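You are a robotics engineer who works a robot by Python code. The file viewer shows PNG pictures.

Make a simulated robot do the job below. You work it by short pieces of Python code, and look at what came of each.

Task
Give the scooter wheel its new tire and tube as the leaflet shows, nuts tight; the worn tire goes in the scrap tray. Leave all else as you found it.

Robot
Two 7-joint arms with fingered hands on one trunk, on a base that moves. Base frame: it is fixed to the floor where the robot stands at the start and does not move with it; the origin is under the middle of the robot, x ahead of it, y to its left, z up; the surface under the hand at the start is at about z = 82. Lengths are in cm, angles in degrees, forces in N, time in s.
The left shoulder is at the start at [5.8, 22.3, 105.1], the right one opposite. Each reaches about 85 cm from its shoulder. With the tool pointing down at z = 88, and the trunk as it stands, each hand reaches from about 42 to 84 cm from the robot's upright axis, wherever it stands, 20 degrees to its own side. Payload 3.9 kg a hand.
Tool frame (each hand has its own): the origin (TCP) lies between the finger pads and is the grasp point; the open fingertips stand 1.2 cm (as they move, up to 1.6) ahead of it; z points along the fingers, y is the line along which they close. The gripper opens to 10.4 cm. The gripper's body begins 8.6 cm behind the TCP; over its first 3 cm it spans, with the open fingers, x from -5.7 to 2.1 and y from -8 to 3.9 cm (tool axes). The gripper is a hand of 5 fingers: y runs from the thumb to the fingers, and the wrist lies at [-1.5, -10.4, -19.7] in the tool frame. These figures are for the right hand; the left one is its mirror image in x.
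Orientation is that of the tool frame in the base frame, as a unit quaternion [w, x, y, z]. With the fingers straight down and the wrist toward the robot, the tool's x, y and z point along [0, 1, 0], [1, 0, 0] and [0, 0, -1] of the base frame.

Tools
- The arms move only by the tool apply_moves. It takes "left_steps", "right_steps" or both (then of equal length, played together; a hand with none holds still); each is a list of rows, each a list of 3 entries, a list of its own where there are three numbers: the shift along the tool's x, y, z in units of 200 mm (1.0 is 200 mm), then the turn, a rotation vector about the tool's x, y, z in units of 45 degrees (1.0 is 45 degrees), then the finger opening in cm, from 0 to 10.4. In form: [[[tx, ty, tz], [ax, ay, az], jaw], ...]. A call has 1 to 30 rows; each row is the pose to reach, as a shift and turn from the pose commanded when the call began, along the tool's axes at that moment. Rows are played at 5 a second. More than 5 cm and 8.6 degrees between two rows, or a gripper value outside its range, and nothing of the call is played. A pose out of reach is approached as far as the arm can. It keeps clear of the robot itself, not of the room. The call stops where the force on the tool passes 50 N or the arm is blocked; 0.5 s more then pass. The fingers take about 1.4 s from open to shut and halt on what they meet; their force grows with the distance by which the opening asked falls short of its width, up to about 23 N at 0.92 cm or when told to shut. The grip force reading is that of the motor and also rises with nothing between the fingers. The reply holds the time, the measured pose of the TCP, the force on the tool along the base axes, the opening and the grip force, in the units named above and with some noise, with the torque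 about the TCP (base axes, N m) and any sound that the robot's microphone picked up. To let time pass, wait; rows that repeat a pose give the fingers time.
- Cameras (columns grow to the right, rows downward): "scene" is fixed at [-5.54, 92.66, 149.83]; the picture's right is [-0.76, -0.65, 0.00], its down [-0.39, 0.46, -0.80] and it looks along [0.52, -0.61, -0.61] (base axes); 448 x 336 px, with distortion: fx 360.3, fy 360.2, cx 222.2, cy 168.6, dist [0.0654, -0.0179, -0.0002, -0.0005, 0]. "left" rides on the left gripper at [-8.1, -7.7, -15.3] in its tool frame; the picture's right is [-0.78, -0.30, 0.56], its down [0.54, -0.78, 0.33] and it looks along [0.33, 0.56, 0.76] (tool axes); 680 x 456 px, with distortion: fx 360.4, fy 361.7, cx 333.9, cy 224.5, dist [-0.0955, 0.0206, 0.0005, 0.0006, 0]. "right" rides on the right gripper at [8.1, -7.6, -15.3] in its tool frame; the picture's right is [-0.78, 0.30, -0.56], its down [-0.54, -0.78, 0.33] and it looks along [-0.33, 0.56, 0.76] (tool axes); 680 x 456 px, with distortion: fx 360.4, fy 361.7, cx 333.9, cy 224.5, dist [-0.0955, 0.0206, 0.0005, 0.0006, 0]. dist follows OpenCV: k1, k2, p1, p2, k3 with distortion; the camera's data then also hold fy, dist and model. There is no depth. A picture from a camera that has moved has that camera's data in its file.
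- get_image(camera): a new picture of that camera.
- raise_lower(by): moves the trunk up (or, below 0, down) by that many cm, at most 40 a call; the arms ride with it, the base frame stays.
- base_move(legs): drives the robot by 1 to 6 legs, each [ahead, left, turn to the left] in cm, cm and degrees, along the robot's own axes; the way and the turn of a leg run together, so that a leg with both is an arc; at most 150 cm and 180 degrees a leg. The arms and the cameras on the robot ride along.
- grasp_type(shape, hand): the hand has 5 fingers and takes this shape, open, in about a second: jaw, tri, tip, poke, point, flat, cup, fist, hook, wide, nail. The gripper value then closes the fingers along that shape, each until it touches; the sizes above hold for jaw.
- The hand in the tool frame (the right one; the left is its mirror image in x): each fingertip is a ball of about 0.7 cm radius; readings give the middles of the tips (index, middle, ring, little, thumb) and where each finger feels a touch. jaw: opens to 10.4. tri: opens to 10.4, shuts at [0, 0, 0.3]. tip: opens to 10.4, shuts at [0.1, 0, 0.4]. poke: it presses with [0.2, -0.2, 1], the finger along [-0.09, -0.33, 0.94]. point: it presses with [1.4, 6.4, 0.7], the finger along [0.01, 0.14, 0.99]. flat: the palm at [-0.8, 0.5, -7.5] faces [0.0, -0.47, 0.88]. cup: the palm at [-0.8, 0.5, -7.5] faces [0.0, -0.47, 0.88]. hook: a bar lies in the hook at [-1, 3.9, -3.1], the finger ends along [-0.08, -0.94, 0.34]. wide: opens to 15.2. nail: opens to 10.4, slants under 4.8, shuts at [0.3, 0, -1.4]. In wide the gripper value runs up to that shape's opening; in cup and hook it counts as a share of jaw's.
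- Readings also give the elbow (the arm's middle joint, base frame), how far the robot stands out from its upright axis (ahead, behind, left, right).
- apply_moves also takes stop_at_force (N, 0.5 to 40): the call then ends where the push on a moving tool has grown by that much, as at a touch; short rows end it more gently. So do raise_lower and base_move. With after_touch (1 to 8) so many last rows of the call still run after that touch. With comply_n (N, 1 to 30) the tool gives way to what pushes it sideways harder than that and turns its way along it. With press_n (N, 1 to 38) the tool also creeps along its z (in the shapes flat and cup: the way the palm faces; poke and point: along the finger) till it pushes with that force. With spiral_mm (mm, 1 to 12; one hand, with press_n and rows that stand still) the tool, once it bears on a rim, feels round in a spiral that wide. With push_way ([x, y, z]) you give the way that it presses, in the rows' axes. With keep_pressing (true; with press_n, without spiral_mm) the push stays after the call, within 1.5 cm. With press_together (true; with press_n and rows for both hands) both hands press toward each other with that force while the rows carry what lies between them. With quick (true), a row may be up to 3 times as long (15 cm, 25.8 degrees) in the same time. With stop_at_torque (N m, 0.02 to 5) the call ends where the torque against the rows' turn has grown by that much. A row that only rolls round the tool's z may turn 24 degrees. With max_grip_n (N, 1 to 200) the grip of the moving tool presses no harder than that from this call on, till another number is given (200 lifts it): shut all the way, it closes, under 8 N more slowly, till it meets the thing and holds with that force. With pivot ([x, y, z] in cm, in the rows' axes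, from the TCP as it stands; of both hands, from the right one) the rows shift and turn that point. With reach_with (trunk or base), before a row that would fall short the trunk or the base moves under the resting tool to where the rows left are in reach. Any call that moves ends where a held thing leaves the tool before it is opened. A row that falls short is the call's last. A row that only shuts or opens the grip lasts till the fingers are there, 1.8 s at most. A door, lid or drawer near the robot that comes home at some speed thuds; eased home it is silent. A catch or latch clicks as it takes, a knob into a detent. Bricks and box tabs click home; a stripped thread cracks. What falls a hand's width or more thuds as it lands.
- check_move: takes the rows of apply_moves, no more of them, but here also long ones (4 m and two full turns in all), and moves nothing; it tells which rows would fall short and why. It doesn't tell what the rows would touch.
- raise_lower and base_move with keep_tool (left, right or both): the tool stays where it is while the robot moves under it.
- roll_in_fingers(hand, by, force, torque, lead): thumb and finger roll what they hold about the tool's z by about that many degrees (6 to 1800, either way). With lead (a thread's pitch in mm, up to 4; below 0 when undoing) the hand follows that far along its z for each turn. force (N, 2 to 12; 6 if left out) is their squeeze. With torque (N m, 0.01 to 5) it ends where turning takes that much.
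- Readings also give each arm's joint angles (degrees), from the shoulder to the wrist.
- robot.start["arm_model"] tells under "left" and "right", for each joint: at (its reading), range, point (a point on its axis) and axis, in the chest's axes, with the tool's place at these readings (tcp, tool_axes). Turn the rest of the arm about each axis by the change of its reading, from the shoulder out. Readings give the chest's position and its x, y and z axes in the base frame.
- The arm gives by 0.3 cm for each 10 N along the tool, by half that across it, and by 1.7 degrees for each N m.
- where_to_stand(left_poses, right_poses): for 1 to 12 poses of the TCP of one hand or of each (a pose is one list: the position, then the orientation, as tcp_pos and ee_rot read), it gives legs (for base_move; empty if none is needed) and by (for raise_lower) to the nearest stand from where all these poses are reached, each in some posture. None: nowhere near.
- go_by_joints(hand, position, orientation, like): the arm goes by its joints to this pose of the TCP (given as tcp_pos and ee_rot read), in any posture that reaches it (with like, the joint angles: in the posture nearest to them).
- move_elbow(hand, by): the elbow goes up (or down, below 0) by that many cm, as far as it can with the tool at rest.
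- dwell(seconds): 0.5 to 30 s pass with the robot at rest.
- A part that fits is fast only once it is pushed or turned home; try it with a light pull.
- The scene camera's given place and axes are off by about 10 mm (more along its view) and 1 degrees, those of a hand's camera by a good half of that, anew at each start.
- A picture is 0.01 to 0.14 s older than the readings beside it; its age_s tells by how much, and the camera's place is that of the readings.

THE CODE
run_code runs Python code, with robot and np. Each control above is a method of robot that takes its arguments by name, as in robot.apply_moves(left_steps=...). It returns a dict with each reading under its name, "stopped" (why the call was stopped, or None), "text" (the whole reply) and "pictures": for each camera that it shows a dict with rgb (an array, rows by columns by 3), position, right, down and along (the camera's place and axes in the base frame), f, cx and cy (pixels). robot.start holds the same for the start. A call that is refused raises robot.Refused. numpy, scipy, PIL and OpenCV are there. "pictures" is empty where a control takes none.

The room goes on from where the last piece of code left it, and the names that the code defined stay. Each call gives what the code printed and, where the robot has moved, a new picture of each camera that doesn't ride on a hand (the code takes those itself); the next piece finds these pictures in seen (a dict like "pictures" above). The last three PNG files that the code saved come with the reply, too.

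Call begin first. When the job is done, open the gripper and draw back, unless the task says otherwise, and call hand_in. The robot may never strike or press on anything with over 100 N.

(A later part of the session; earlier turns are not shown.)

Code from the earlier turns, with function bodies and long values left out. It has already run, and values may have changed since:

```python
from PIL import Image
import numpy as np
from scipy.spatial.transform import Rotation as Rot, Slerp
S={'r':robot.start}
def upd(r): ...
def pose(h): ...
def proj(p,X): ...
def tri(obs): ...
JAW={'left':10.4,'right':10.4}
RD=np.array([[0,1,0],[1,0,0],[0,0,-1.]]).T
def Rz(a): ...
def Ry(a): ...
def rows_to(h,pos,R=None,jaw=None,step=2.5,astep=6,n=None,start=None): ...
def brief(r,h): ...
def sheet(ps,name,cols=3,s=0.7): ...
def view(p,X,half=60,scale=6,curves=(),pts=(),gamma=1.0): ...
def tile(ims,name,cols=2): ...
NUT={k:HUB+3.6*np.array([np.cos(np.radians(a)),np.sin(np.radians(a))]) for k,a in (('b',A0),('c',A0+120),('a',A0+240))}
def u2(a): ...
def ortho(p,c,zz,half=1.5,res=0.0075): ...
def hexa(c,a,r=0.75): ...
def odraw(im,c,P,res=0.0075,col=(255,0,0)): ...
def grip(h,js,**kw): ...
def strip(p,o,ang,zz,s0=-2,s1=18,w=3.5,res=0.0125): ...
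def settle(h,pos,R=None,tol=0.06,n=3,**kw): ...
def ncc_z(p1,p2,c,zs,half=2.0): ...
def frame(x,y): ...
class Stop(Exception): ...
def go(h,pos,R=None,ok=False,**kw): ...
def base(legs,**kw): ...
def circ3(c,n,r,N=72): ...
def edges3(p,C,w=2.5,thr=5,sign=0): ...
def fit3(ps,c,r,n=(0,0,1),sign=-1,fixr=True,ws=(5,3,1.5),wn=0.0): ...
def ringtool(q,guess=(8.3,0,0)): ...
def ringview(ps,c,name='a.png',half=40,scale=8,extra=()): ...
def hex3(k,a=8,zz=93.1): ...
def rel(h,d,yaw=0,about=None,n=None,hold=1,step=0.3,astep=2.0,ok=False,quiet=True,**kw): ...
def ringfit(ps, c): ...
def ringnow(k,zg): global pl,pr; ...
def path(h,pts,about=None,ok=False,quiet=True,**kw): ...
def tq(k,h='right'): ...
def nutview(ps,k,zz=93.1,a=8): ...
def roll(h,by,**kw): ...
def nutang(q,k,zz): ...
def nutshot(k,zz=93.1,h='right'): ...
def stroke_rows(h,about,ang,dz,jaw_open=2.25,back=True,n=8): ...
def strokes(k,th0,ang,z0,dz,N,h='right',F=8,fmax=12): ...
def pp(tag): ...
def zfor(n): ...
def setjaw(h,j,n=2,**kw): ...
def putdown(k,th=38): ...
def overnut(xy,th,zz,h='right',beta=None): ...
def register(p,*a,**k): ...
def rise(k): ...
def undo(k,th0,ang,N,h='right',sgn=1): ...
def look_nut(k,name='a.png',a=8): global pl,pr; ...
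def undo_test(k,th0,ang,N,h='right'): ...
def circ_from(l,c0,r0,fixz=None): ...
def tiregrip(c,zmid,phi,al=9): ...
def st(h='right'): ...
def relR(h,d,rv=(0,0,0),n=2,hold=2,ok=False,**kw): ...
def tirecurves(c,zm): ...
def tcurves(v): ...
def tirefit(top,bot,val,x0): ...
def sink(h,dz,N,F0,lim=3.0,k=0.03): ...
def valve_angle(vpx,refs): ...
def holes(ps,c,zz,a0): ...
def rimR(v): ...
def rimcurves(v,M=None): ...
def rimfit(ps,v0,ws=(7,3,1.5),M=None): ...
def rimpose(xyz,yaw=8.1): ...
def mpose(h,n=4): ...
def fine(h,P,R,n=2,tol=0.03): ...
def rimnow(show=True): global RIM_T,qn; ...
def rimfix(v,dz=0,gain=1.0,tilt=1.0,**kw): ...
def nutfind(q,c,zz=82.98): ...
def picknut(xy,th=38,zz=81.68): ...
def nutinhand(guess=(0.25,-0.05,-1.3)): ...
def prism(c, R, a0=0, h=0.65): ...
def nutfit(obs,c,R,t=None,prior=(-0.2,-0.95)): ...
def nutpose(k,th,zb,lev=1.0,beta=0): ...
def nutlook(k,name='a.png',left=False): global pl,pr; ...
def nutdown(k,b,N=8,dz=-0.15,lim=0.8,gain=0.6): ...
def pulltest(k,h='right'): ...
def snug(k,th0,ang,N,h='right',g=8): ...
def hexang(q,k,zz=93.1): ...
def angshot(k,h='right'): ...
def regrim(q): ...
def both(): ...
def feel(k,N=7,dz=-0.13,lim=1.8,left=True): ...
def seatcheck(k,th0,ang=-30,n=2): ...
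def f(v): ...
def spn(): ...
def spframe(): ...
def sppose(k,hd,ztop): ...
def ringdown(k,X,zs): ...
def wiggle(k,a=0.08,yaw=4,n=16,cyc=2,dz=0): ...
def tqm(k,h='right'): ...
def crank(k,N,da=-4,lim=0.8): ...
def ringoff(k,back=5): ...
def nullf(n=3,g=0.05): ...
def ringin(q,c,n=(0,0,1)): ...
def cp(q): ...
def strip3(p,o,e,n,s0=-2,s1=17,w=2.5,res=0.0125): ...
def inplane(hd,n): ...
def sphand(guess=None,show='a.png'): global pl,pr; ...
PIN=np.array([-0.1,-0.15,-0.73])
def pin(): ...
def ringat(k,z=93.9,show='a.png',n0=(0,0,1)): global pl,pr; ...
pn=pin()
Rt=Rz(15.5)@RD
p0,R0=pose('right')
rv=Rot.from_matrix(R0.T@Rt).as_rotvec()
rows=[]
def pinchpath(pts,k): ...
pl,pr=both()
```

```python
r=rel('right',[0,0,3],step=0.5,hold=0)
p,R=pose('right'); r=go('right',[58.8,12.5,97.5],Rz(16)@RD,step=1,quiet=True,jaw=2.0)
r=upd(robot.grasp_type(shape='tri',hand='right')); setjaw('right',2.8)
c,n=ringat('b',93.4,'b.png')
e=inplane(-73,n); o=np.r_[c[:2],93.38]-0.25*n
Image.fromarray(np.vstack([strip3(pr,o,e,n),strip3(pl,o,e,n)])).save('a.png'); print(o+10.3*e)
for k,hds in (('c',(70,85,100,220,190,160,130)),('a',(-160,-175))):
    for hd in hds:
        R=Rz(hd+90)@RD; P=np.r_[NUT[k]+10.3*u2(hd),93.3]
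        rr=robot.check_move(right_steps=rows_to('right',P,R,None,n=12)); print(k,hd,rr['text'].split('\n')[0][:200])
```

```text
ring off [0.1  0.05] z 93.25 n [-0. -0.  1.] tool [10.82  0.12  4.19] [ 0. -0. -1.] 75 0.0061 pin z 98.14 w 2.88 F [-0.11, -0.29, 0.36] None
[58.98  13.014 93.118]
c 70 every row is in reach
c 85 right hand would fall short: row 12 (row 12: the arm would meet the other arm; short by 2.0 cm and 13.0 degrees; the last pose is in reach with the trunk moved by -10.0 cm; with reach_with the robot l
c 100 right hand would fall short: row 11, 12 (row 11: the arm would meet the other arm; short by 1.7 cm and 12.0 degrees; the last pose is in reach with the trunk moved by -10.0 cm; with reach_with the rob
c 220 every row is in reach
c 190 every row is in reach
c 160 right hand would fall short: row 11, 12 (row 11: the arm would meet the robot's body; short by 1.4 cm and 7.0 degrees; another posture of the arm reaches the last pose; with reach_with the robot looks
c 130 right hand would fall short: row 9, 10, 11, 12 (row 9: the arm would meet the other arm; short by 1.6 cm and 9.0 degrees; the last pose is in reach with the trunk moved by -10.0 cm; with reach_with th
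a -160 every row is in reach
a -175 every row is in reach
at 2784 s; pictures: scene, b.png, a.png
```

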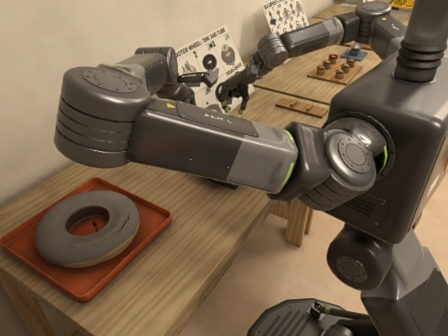

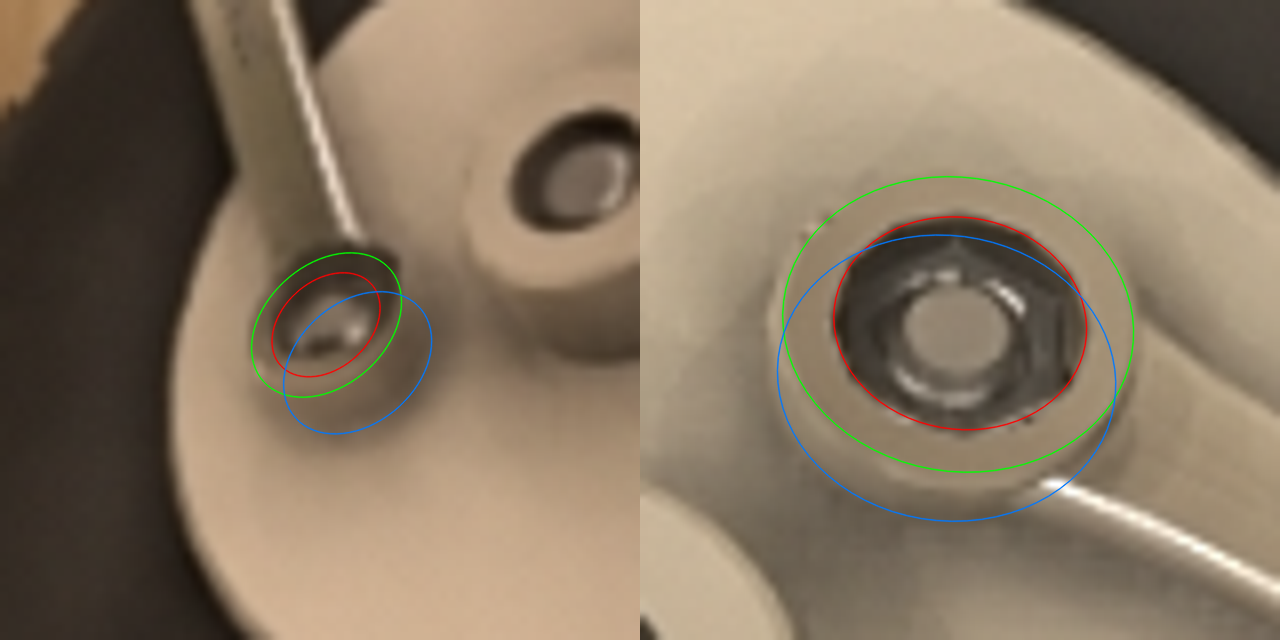

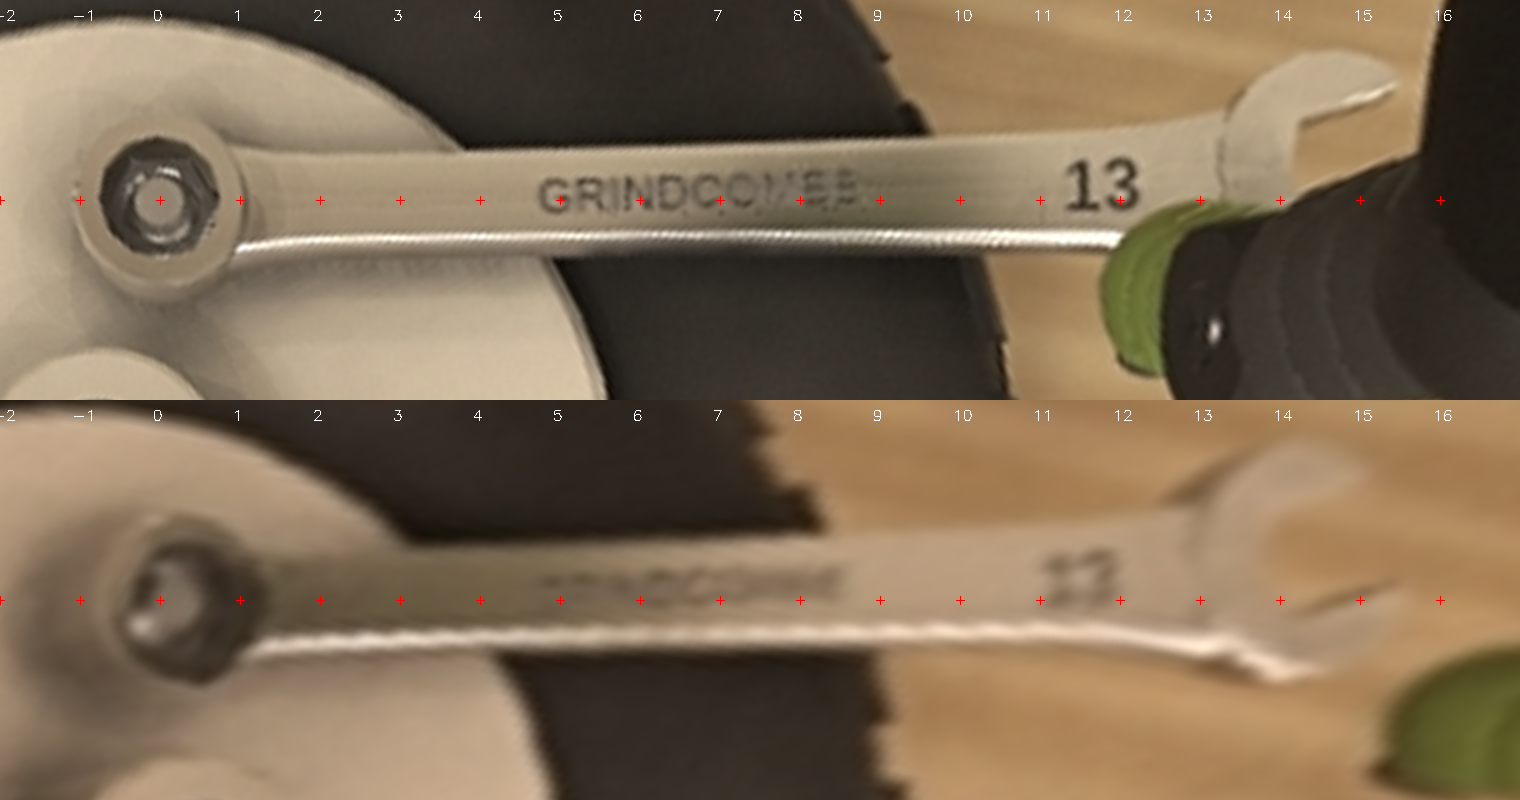

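```python
f_=np.cross(n,e)
def stri(a,b):
    ua=proj(pr,o+a[0]*e+a[1]*f_)[0]; ub=proj(pl,o+b[0]*e+b[1]*f_)[0]; return tri([(pr,*ua),(pl,*ub)])
print('13',stri((11.8,0.17),(11.55,0.25))); print('txt',stri((6.75,0.1),(6.7,0.15))); print('jaw',stri((14.2,0.95),(13.8,0.95)),'tip',stri((15.45,1.45),(15.1,1.6))); print('ring',stri((0,0.08),(0.33,0.05)))
```

```text
13 (array([59.775, 11.532, 92.798]), [0.02, 0.02])
txt (array([58.091, 16.437, 93.053]), [0.02, 0.02])
jaw (array([61.275,  9.374, 92.658]), [0.03, 0.03]) tip (array([62.252,  8.269, 92.604]), [0.04, 0.04])
ring (array([55.938, 22.802, 93.443]), [0.0, 0.0])
at 2784 s; pictures: none, as the robot has not moved
```

```python
def trigrip(k,hd,zc,s=10.2,pitch=2,g=7,c0=None):
    c0=NUT[k]+[0.05,0] if c0 is None else c0
    R=Rz(hd+90)@RD@Ry(pitch); P=np.r_[c0+s*u2(hd),zc]-R@np.array([0,-0.05,0.36])
    go('right',P+[0,0,1.6],R,jaw=2.7,step=0.6,quiet=True,hold=1); settle('right',P+[0,0,1.6],R,tol=0.1,n=2)
    r=go('right',P,R,step=0.2,quiet=True,hold=3,stop_at_force=2,ok=True); st()
    p,_=pose('right')
    if abs(p[2]-P[2])>0.07 and not r['stopped']: rel('right',[0,0,(P[2]-p[2])*0.8],n=1,hold=3); st()
    grip('right',[2.0,1.7,0,0,0],max_grip_n=5); grip('right',[0,0,0],max_grip_n=g)
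trigrip('b',-71.2,92.67)
PIN=np.array([0,-0.05,0.35])
c,n=ringat('b',93.4)
```

```text
right t 2789.4 pos [59.28, 13.3, 93.11] q [-0.014, 0.584, 0.812, 0.007] F [0.6, -0.4, 2.1] T [-0.03, 0.01, 0.03] w 2.82 gf 0.0 stop stopped in row 9 (right hand): the force on the tool changed by as much as was asked; the commanded pose now lies on the row's line, as far along as the tool got
   >> right_touch: [-, -, -, -, [0.31, -2.41, 1.21]]
   >> right joints allow a turn about the tool's z of: [140.0, -190.0]
   >> stopped in row 9 (right hand): the force on the tool changed by as much as was asked; the commanded pose now lies on the row's line, as far along as the tool got
[59.28 13.3  93.11] F [0.6, -0.4, 2.1] Ttool [ 0.02 -0.03 -0.03] w 2.82 gf 0.0 tipz [0.42, 0.42, -5.51, -6.2, 0.34]
right t 2791.9 pos [59.33, 13.28, 93.12] q [-0.013, 0.584, 0.812, 0.008] F [-1.0, -0.5, 1.3] T [0.0, 0.01, -0.01] w 1.76 gf 4.8 stop None
   >> left_mean force: [0.07, 0.09, -0.09]
   >> right_mean force: [-0.72, -0.36, 0.79]
   >> right_touch: [-, [-0.86, 0.86, 0.62], -, -, [0.1, -0.52, 0.6]]
   >> right joints allow a turn about the tool's z of: [140.0, -190.0]
   tips [[0.87, 1.42, 0.26], [-0.92, 1.5, 0.3], [-2.48, -0.51, -6.36], [-3.62, -0.55, -6.86], [0.02, -1.06, 0.09]]
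right t 2792.6 pos [59.34, 13.25, 93.26] q [-0.013, 0.584, 0.812, 0.008] F [-0.9, -0.5, 1.9] T [-0.02, -0.01, 0.01] w 1.72 gf 5.2 stop None
   >> left_mean force: [0.02, -0.04, -0.02]
   >> right_mean force: [-0.77, -0.12, 1.1]
   >> right_touch: [-, [-0.96, 0.8, 0.57], -, -, [0.0, -0.6, 0.65]]
   >> right joints allow a turn about the tool's z of: [140.0, -190.0]
   tips [[0.87, 1.42, 0.26], [-0.92, 1.5, 0.3], [-2.46, -0.57, -6.36], [-3.72, -0.61, -6.84], [0.02, -1.06, 0.09]]
ring off [0.12 0.06] z 93.25 n [ 0.01 -0.03  1.  ] tool [10.24 -0.13  0.33] [-0. -0. -1.] 75 0.0047 pin z 92.91 w 1.72 F [-0.79, -0.43, 0.6] [None, [0.01, -0.6, 0.66]]
at 2793 s; pictures: scene, a.png
```

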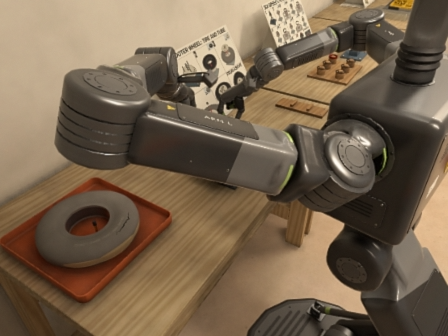

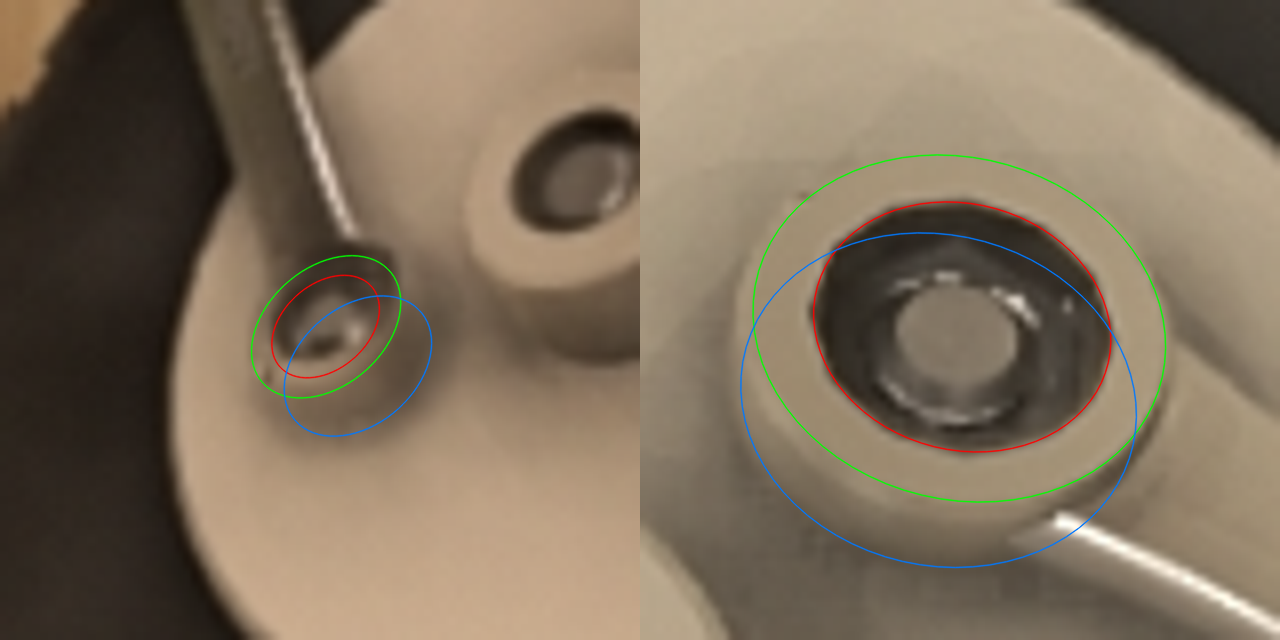

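```python
setjaw('right',2.1,3); st()
r=rel('right',np.r_[0.3*u2(-71.2)+0.05*u2(18.8),-0.27],n=3,hold=3,stop_at_force=2,ok=True); st()
grip('right',[1.7,0,0,0],max_grip_n=5); grip('right',[0,0,0],max_grip_n=7)
c,n=ringat('b',93.4)
```

```text
[59.34 13.26 93.24] F [-0.52, -0.22, 1.03] Ttool [-0.    0.01 -0.01] w 1.95 gf 0.1 tipz [0.26, 0.28, -6.32, -6.84, 0.18]
right t 2795.7 pos [59.27, 12.9, 93.0] q [-0.014, 0.584, 0.812, 0.007] F [-0.1, -0.8, -0.7] T [0.0, -0.02, 0.0] w 2.07 gf 0.1 stop stopped in row 5 (right hand): the force on the tool changed by as much as was asked; the commanded pose now lies on the row's line, as far along as the tool got
   >> left_mean force: [0.18, -0.15, -0.21]
   >> right_mean force: [-1.24, 0.3, 2.41]
   >> right_touch: [-, -, -, -, [0.17, -0.61, 0.39]]
   >> right joints allow a turn about the tool's z of: [140.0, -180.0]
   >> stopped in row 5 (right hand): the force on the tool changed by as much as was asked; the commanded pose now lies on the row's line, as far along as the tool got
[59.27 12.9  93.  ] F [-1.24, 0.3, 2.41] Ttool [-0.02 -0.01 -0.  ] w 2.07 gf 0.1 tipz [0.26, 0.28, -6.32, -6.84, 0.15]
right t 2797.0 pos [59.28, 12.91, 93.04] q [-0.013, 0.584, 0.812, 0.008] F [-0.2, 0.0, 0.0] T [-0.03, 0.03, 0.04] w 1.65 gf 5.4 stop None
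   >> left_mean force: [-0.02, -0.08, -0.14]
   >> right_mean force: [-0.52, -0.19, 0.8]
   >> right_touch: [[0.84, 0.75, 0.38], [-0.88, 0.73, 0.41], -, -, [0.09, -0.62, 0.49]]
   >> right joints allow a turn about the tool's z of: [140.0, -180.0]
   tips [[0.86, 1.31, 0.38], [-0.87, 1.43, 0.3], [-2.47, -0.61, -6.27], [-3.57, -0.64, -6.93], [-0.05, -1.3, 0.21]]
right t 2797.7 pos [59.47, 12.94, 93.06] q [-0.013, 0.584, 0.812, 0.008] F [0.8, 0.0, 0.6] T [0.01, -0.01, -0.01] w 1.41 gf 6.4 stop None
   >> left_mean force: [0.14, 0.06, -0.16]
   >> right_mean force: [-0.58, -0.51, 0.93]
   >> right_touch: [[0.83, 0.66, 0.45], [-0.89, 0.8, 0.45], -, -, [0.01, -0.74, 0.61]]
   >> right joints allow a turn about the tool's z of: [140.0, -180.0]
   tips [[0.86, 1.31, 0.38], [-0.79, 1.32, 0.31], [-2.56, -0.43, -6.49], [-3.66, -0.53, -6.99], [-0.04, -1.15, 0.22]]
ring off [0.09 0.04] z 93.32 n [ 0.01 -0.03  1.  ] tool [10.44 -0.14  0.06] [-0.01 -0.   -1.  ] 75 0.0045 pin z 92.72 w 1.43 F [-0.36, -0.46, 1.17] [[0.84, 0.69, 0.5], [-0.02, -0.62, 0.45]]
at 2798 s; pictures: scene, a.png
```

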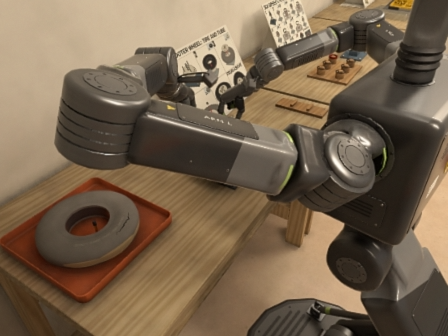

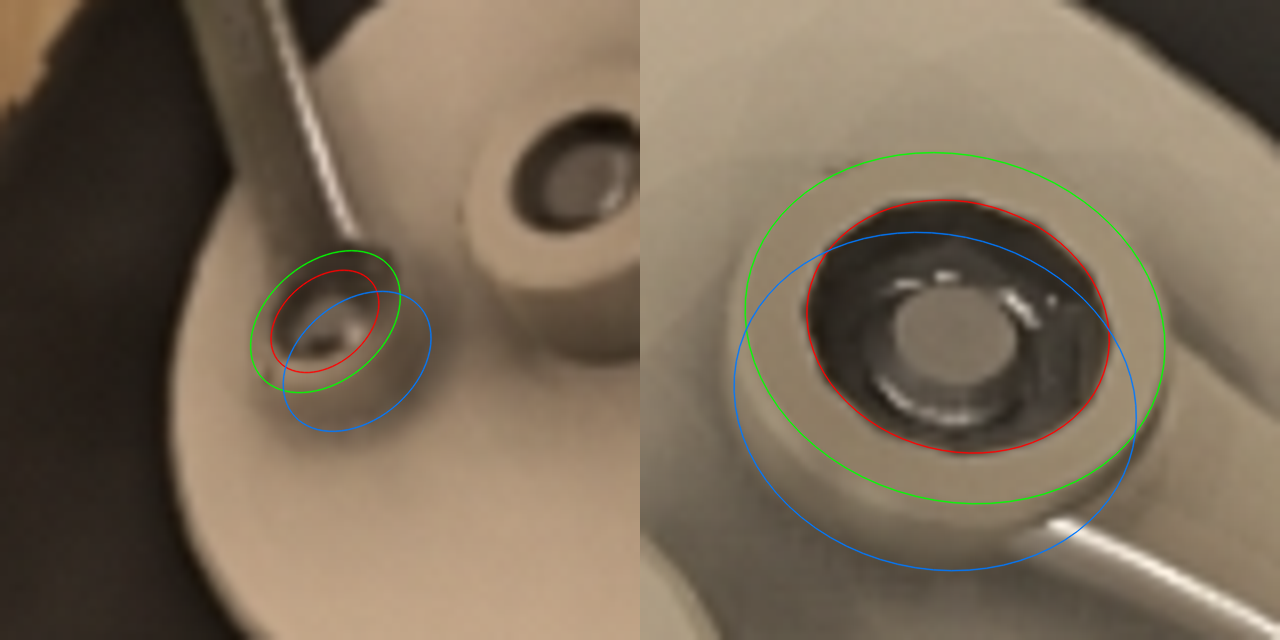

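```python
setjaw('right',2.2,3); st()
r=rel('right',np.r_[-0.12*u2(18.8),-0.2],n=2,hold=4); st(); print(r.get('right_touch'))
grip('right',[1.7,0,0,0],max_grip_n=5); grip('right',[0,0,0],max_grip_n=7)
def tz(N=5):
    A=[]
    for i in range(N):
        r=upd(robot.dwell(seconds=0.5)); t=r.get('right_touch') or [None]*5
        A.append([np.nan if t[j] is None else t[j][2] for j in (0,1,4)]+[r['right_fingertips'][j][2] for j in (0,1,4)]+[r['right_gripper_width'],r['right_gripper_force']])
    print('touch z, tip z, w, gf',np.nanmean(A,0).round(2),'F',r['right_mean force'])
tz(); c,n=ringat('b',93.4)
```

```text
[59.49 12.95 93.02] F [0.2, -0.29, 0.99] Ttool [-0.    0.01  0.01] w 2.24 gf 0.2 tipz [0.37, 0.4, -6.67, -7.12, 0.18]
[59.29 13.05 93.05] F [0.38, -0.68, 5.22] Ttool [ 0.09  0.02 -0.01] w 2.01 gf 0.0 tipz [0.37, 0.4, -6.67, -7.12, 0.14]
[None, None, None, None, [0.4, -1.78, 1.2]]
right t 2802.6 pos [59.25, 13.04, 92.88] q [-0.015, 0.584, 0.812, 0.007] F [-0.6, -0.9, 3.8] T [-0.02, 0.08, 0.03] w 2.02 gf 5.0 stop None
   >> left_mean force: [-0.04, -0.06, 0.0]
   >> right_mean force: [-1.3, -0.68, 4.12]
   >> right_touch: [-, -, -, -, [0.34, -1.65, 1.11]]
   >> right joints allow a turn about the tool's z of: [140.0, -190.0]
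   tips [[0.8, 1.36, 0.34], [-0.91, 1.47, 0.38], [-2.46, -0.48, -6.37], [-3.75, -0.58, -6.82], [-0.02, -1.51, 0.13]]
right t 2803.3 pos [59.28, 13.03, 92.87] q [-0.014, 0.584, 0.812, 0.007] F [-1.7, -1.2, 4.0] T [0.0, 0.05, 0.01] w 1.71 gf 7.1 stop None
   >> left_mean force: [0.05, -0.11, -0.13]
   >> right_mean force: [-1.77, -1.06, 4.26]
   >> right_touch: [[0.8, 0.8, 0.35], [-0.9, 0.85, 0.38], -, -, [0.14, -1.04, 0.83]]
   >> right joints allow a turn about the tool's z of: [140.0, -190.0]
   tips [[0.84, 1.24, 0.38], [-0.92, 1.4, 0.31], [-2.45, -0.33, -6.54], [-3.72, -0.57, -6.97], [-0.02, -1.12, 0.23]]
touch z, tip z, w, gf [0.38 0.36 0.72 0.38 0.31 0.23 1.71 7.14] F [-1.53, -0.38, 4.02]
ring off [0.11 0.06] z 93.32 n [-0.02 -0.05  1.  ] tool [10.36  0.   -0.14] [-0.01 -0.03 -1.  ] 75 0.0045 pin z 92.51 w 1.71 F [-0.97, -0.9, 3.78] [[0.74, 0.88, 0.51], [0.1, -0.99, 0.7]]
at 2806 s; pictures: scene, a.png
```

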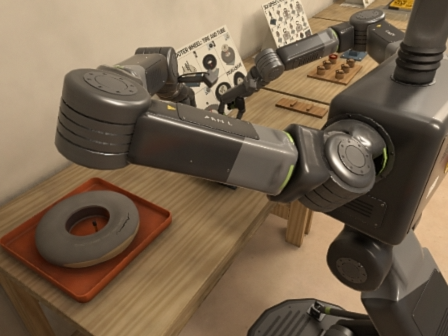

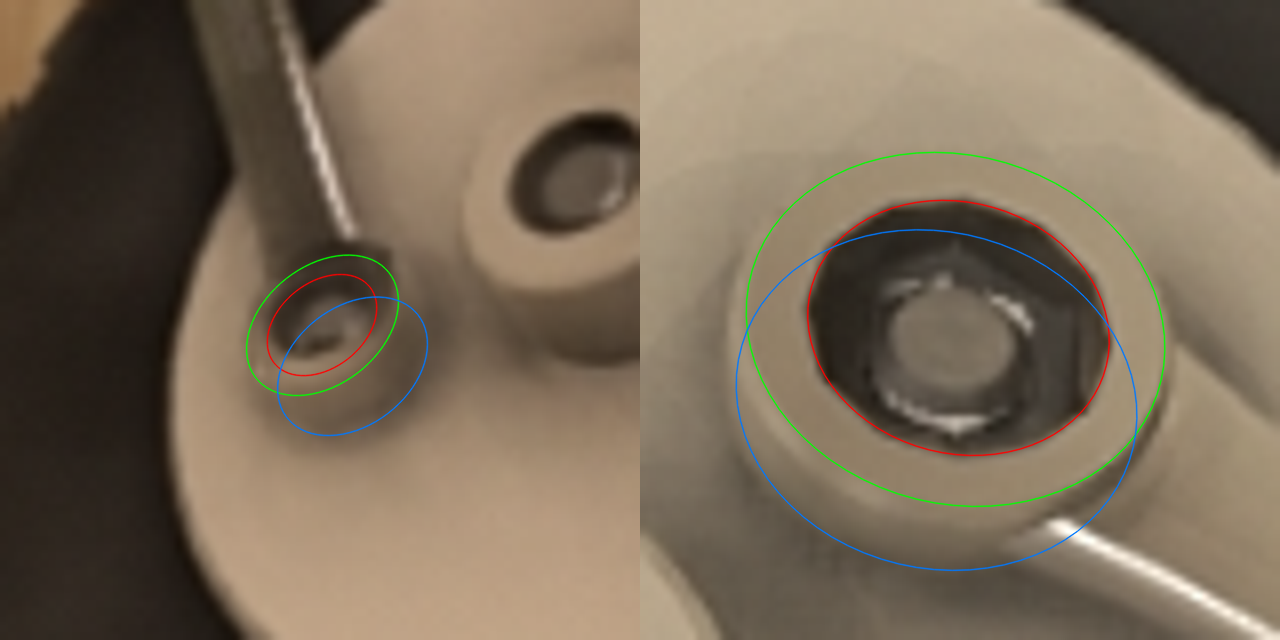

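```python
r=rel('right',[0,0,0.35],n=2,hold=4); st(); nullf(g=0.04); tz(); c,n=ringat('b',93.5)
```

```text
[59.31 12.87 93.28] F [0.48, 0.03, 1.44] Ttool [ 0.    0.02 -0.03] w 1.35 gf 5.0 tipz [0.33, 0.33, -6.37, -6.87, 0.16]
F [0.48, 0.03, 1.44]
code202:10: RuntimeWarning: Mean of empty slice
  print('touch z, tip z, w, gf',np.nanmean(A,0).round(2),'F',r['right_mean force'])
touch z, tip z, w, gf [0.9   nan 0.88 0.35 0.27 0.17 0.44 4.5 ] F [0.35, -0.04, 1.23]
ring off [-1.01 -1.13] z 95.95 n [0.43 0.06 0.9 ] tool [ 9.74 -1.49 -2.33] [-0.05  0.43 -0.9 ] 32 0.0075 pin z 92.95 w 0.54 F [0.6, 0.15, 1.85] [[1.06, 0.59, 1.02], [0.28, -0.51, 0.8]]
at 2811 s; pictures: scene, a.png
```

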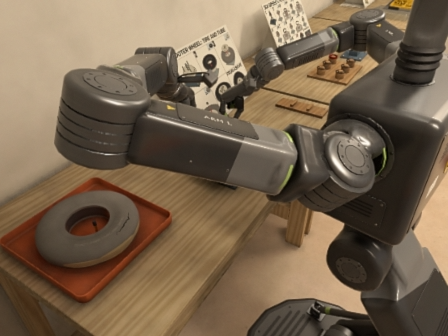

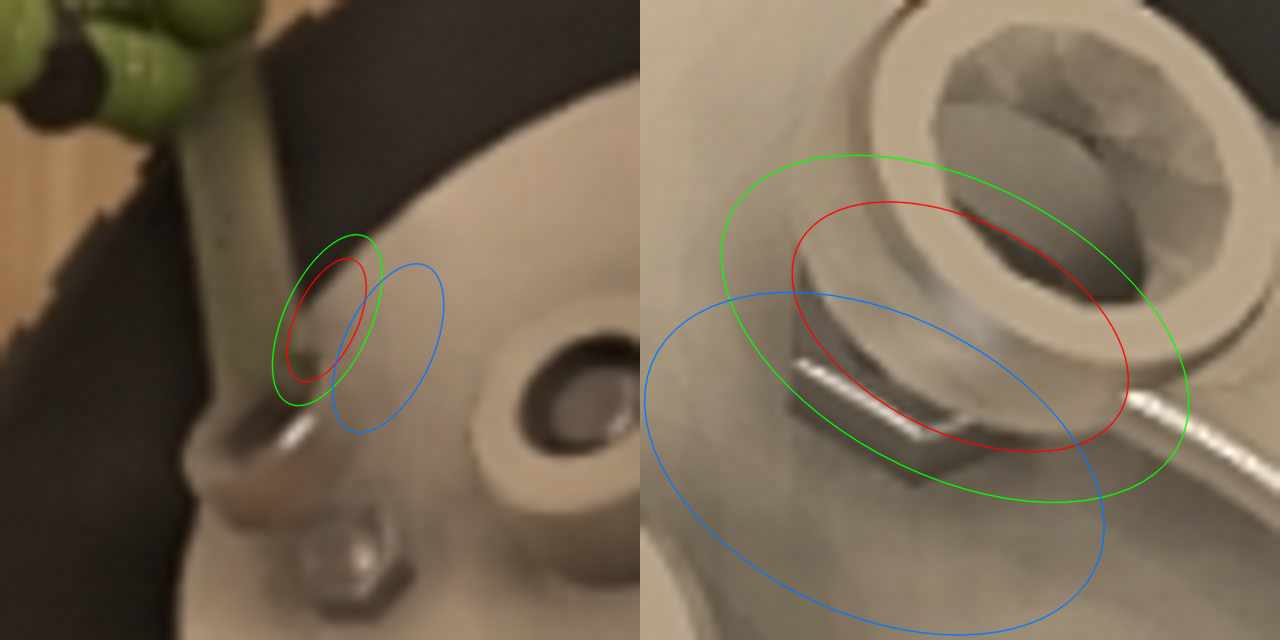

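```python
JAW['right']=0.5
r=rel('right',[0,0,1.0],n=10,hold=3); st()
pl,pr=both(); sheet([pl,pr],'b.png',2,1)
r=rel('right',[0,0,2.5],step=0.5,hold=1)
r=upd(robot.grasp_type(shape='nail',hand='right')); setjaw('right',2.4)
pl,pr=both(); sheet([pl,pr],'a.png',2,1)
```

```text
[59.32 13.07 94.13] F [0.39, 0.0, 0.08] Ttool [-0.01  0.02 -0.02] w 0.5 gf 0.1 tipz [0.43, 0.45, -5.56, -6.18, 0.34]
at 2820 s; pictures: scene, b.png, a.png
```

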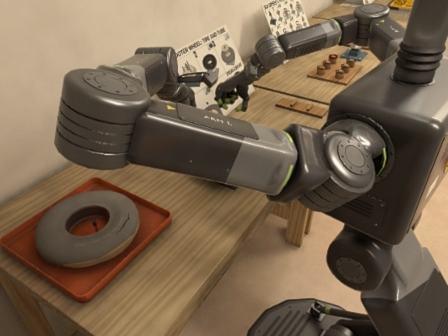

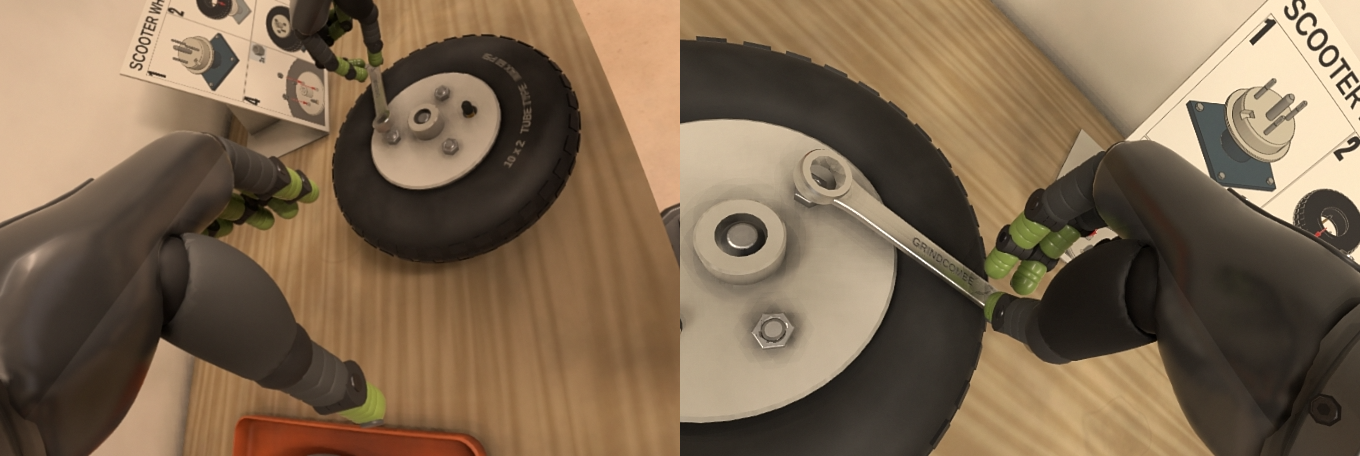

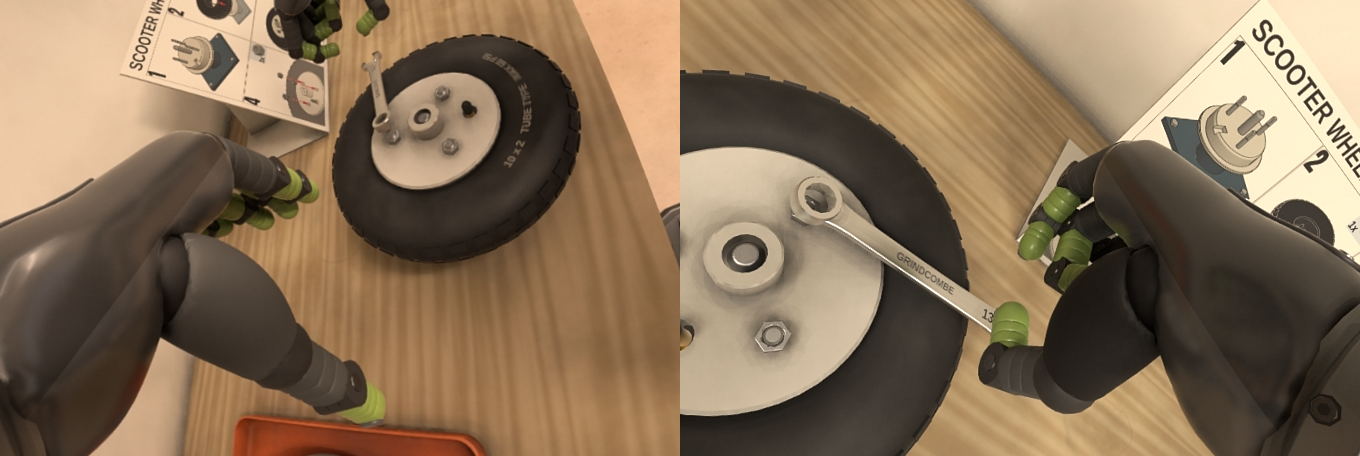

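```python
X0=tri([(pl,381,118),(pr,139,197)]); print(X0)
c,n,r_,kk,e_=fit3([cp(pr)],X0[0],0.735,n=(0.2,-0.23,1),sign=1,ws=(5,2.5,1.5)); print(c,n,kk,e_)
e=inplane(-73,n); o=c-0.25*n; f_=np.cross(n,e)
Image.fromarray(np.vstack([strip3(pr,o,e,n),strip3(pl,o,e,n)])).save('a.png'); print(e,o+7.5*e)
```

```text
(array([55.954, 22.262, 95.359]), [0.0, 0.0])
[56.099 22.304 95.073] [ 0.199 -0.224  0.954] 75 0.005327496359387784
[ 0.281 -0.919 -0.275] [58.158 15.464 92.773]
at 2820 s; pictures: a.png
```

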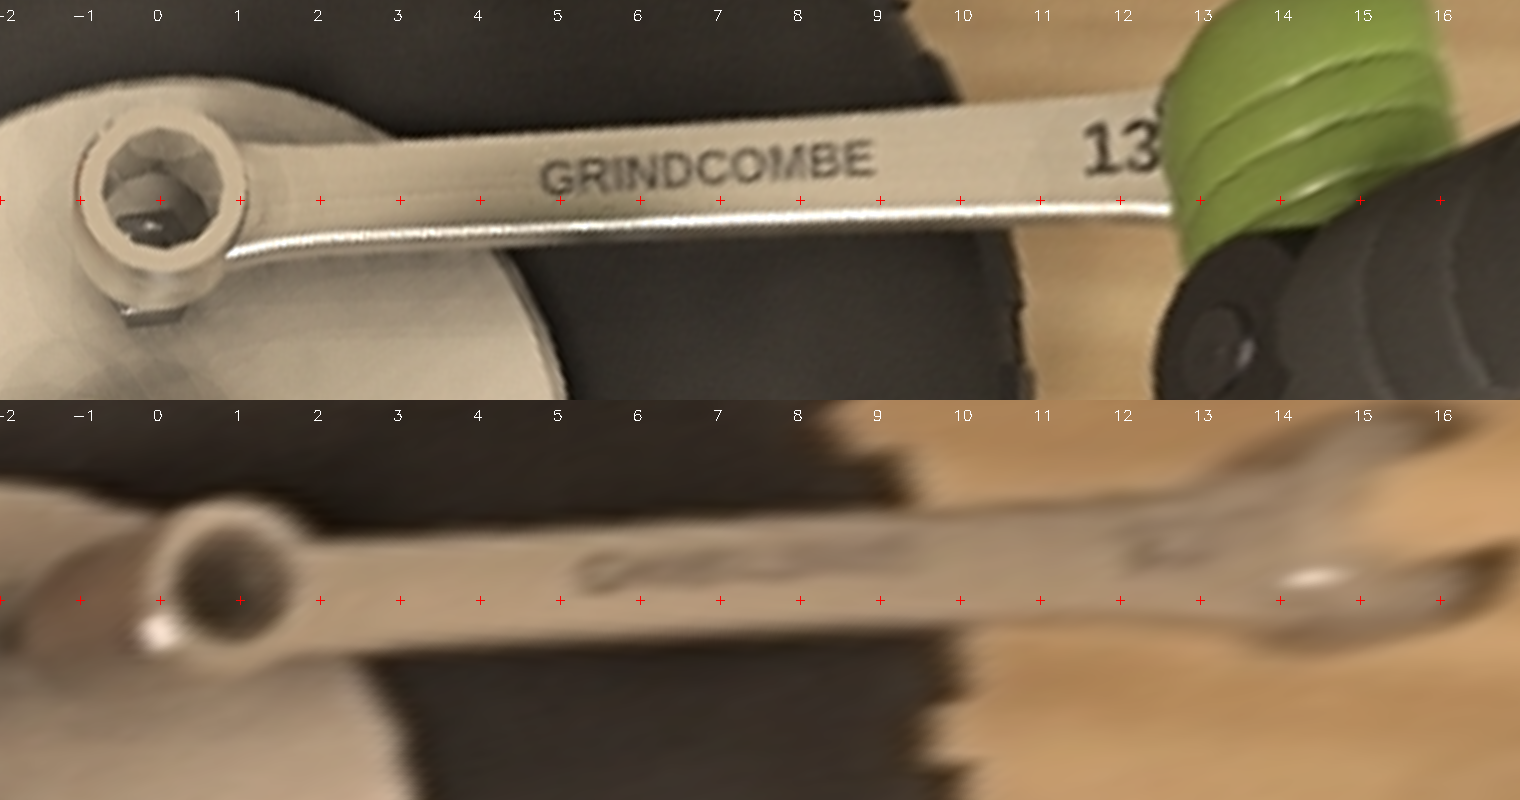

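```python
Xt=stri((6.85,0.42),(7.35,0.42)); X13=stri((12.05,0.68),(12.65,0.68)); Xr=stri((0.0,0.17),(0.93,0.22)); print(Xt,X13,Xr)
e=X13[0]-(Xr[0]-0.25*n); e/=np.linalg.norm(e); print(e,e@n,np.linalg.norm(Xt[0]-Xr[0]))
n=n-e*(e@n); n/=np.linalg.norm(n)
top=Xt[0]+0.7*e
RG=np.c_[-e,np.cross(-n,-e),-n]; PG=top-RG@np.array([0.1,-0.12,-1.1]); print(RG,PG)
r=go('right',PG+2.2*n,RG,jaw=2.4,step=0.5,astep=3,quiet=True,hold=1); settle('right',PG+2.2*n,RG,tol=0.1,n=2)
r=go('right',PG+0.6*n,RG,step=0.25,quiet=True,hold=1,stop_at_force=1.5); settle('right',PG+0.6*n,RG,tol=0.1,n=2,stop_at_force=1.5); st()
r=relR('right',-1.0*n,n=10,hold=0,stop_at_force=2,ok=True); st(); print((pose('right')[0]-PG)@RG)
c3,n3,ct,nt=sphand((7.6,-0.15,-1.3))
tile([view(q,top,half=60,scale=6,pts=[top],gamma=0.7) for q in (pl,pr)],'b.png')
```

```text
(array([58.211, 16.217, 93.244]), [0.0, 0.0]) (array([59.847, 11.626, 91.886]), [0.0, 0.0]) (array([56.021, 22.256, 95.358]), [0.01, 0.01])
[ 0.328 -0.904 -0.274] 0.007066339965281692 6.762939535904033
[[-0.328  0.924 -0.197]
 [ 0.904  0.367  0.218]
 [ 0.274 -0.106 -0.956]] [58.368 15.777 91.961]
[58.56 15.61 92.39] F [-0.4, 0.5, 0.5] Ttool [ 0.   -0.01  0.01] w 2.44 gf 0.1 tipz [-1.37, -4.76, -5.56, -6.18, -1.48]
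right t 2828.7 pos [58.52, 15.83, 91.69] q [-0.144, 0.562, 0.814, 0.034] F [0.5, -0.9, 1.3] T [0.0, -0.01, -0.04] w 2.49 gf 0.1 stop stopped in row 10 (right hand): the force on the tool changed by as much as was asked; the commanded pose now lies on the row's line, as far along as the tool got
   >> right_touch: [[0.53, 1.58, -0.73], -, -, -, -]
   >> right joints allow a turn about the tool's z of: [160.0, -120.0]
   >> stopped in row 10 (right hand): the force on the tool changed by as much as was asked; the commanded pose now lies on the row's line, as far along as the tool got
[58.52 15.83 91.69] F [0.5, -0.9, 1.3] Ttool [-0.02  0.    0.04] w 2.49 gf 0.1 tipz [-1.37, -4.76, -5.56, -6.18, -1.48]
[-0.076  0.188  0.241]
ring [56.055 22.281 95.198] [ 0.213 -0.232  0.949] tool [ 7.564 -0.231 -1.435] [-0.021  0.01  -1.   ] 75 0.0044 w 2.43 [[0.41, 1.6, -0.66], None]
at 2829 s; pictures: scene, a.png, b.png
```

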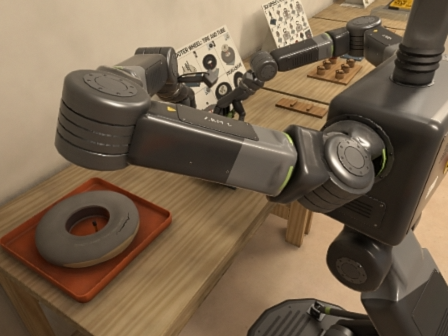

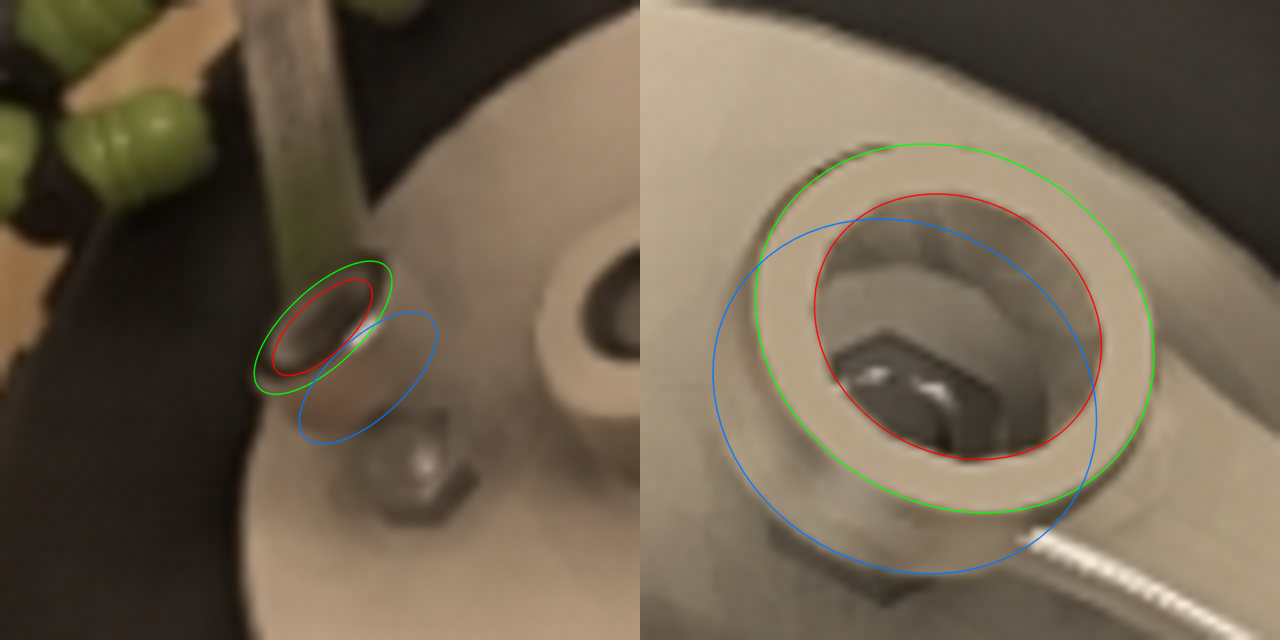

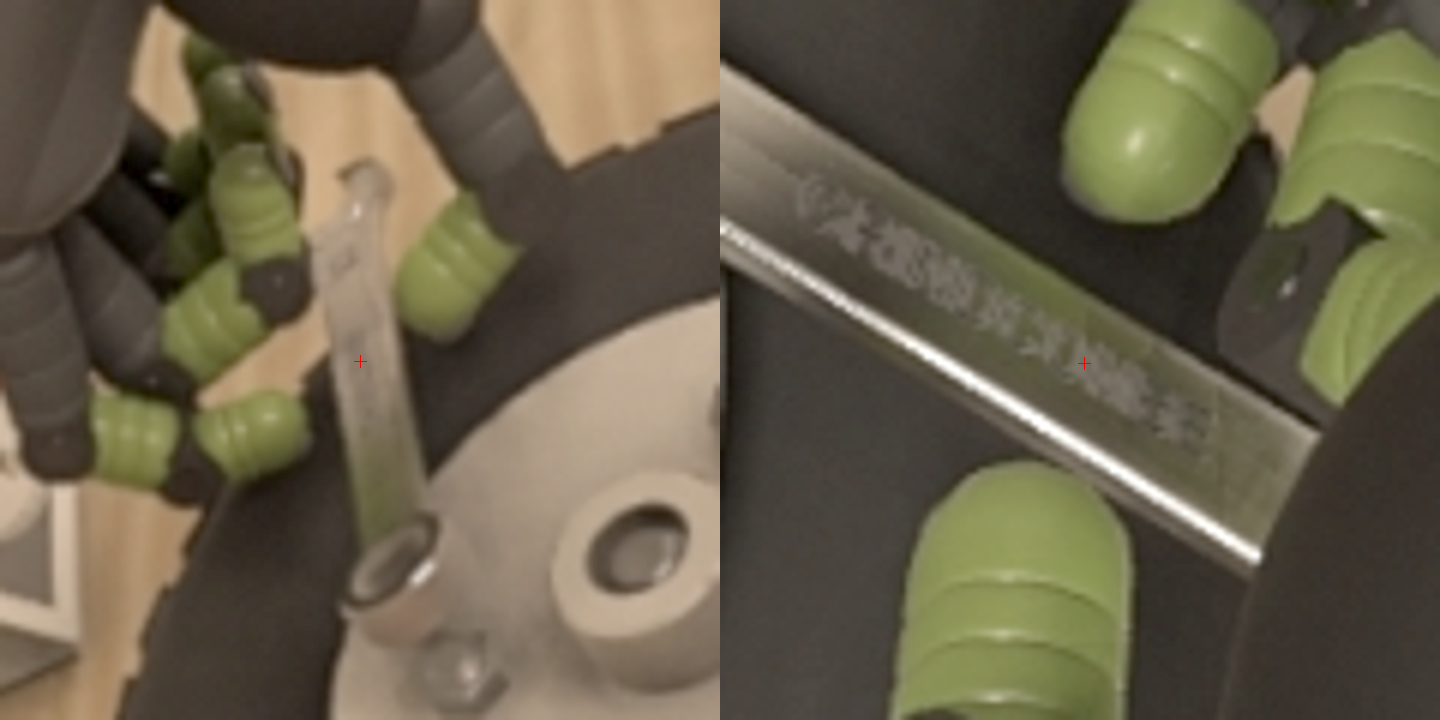

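```python
grip('right',[1.9,1.6,0,0,0],max_grip_n=5)
c3,n3,ct,nt=sphand((7.6,-0.15,-1.3),show=None)
r=relR('right',0.5*n,n=4,hold=3); st()
grip('right',[0,0,0],max_grip_n=9)
c3,n3,ct,nt=sphand(ct)
```

```text
right t 2831.4 pos [58.52, 15.78, 91.69] q [-0.144, 0.562, 0.814, 0.034] F [0.0, 0.6, 0.5] T [0.01, -0.04, 0.01] w 1.1 gf 5.0 stop None
   >> left_mean force: [-0.04, 0.07, -0.11]
   >> right_mean force: [-0.02, 0.05, 0.51]
   >> right_touch: [[-0.1, 0.59, -0.89], -, -, -, [0.1, -0.7, -0.93]]
   >> right joints allow a turn about the tool's z of: [160.0, -120.0]
   tips [[0.3, 1.21, -1.38], [-0.82, -0.36, -5.72], [-2.48, -0.68, -6.39], [-3.8, -0.58, -6.9], [0.36, -1.34, -1.59]]
ring [56.21  22.39  94.847] [ 0.237 -0.175  0.956] tool [ 7.585  0.002 -1.139] [ 0.025  0.054 -0.998] 75 0.0051 w 1.1 [[-0.11, 0.65, -0.93], [0.15, -0.69, -1.02]]
[58.46 15.61 91.92] F [-0.24, -0.35, -0.37] Ttool [0.03 0.   0.02] w 1.09 gf 4.9 tipz [-1.38, -5.72, -6.36, -6.9, -1.59]
right t 2834.1 pos [58.46, 15.6, 91.92] q [-0.144, 0.562, 0.814, 0.034] F [0.3, -0.9, -1.1] T [0.0, 0.01, 0.01] w 0.89 gf 9.3 stop None
   >> left_mean force: [-0.11, 0.3, 0.13]
   >> right_mean force: [-0.03, 0.37, -0.79]
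   >> right_touch: [[-0.01, 0.57, -0.98], -, -, -, [0.14, -0.67, -0.86]]
   >> right joints allow a turn about the tool's z of: [160.0, -120.0]
   tips [[0.33, 1.08, -1.31], [-0.99, -0.18, -5.94], [-2.44, -0.43, -6.49], [-3.69, -0.65, -7.0], [0.29, -1.29, -1.49]]
ring [56.48  22.5   94.852] [ 0.268 -0.122  0.956] tool [ 7.556  0.331 -0.96 ] [ 0.062  0.101 -0.993] 75 0.0052 w 0.88 [[-0.03, 0.61, -0.95], [0.26, -0.71, -0.85]]
at 2835 s; pictures: scene, a.png
```

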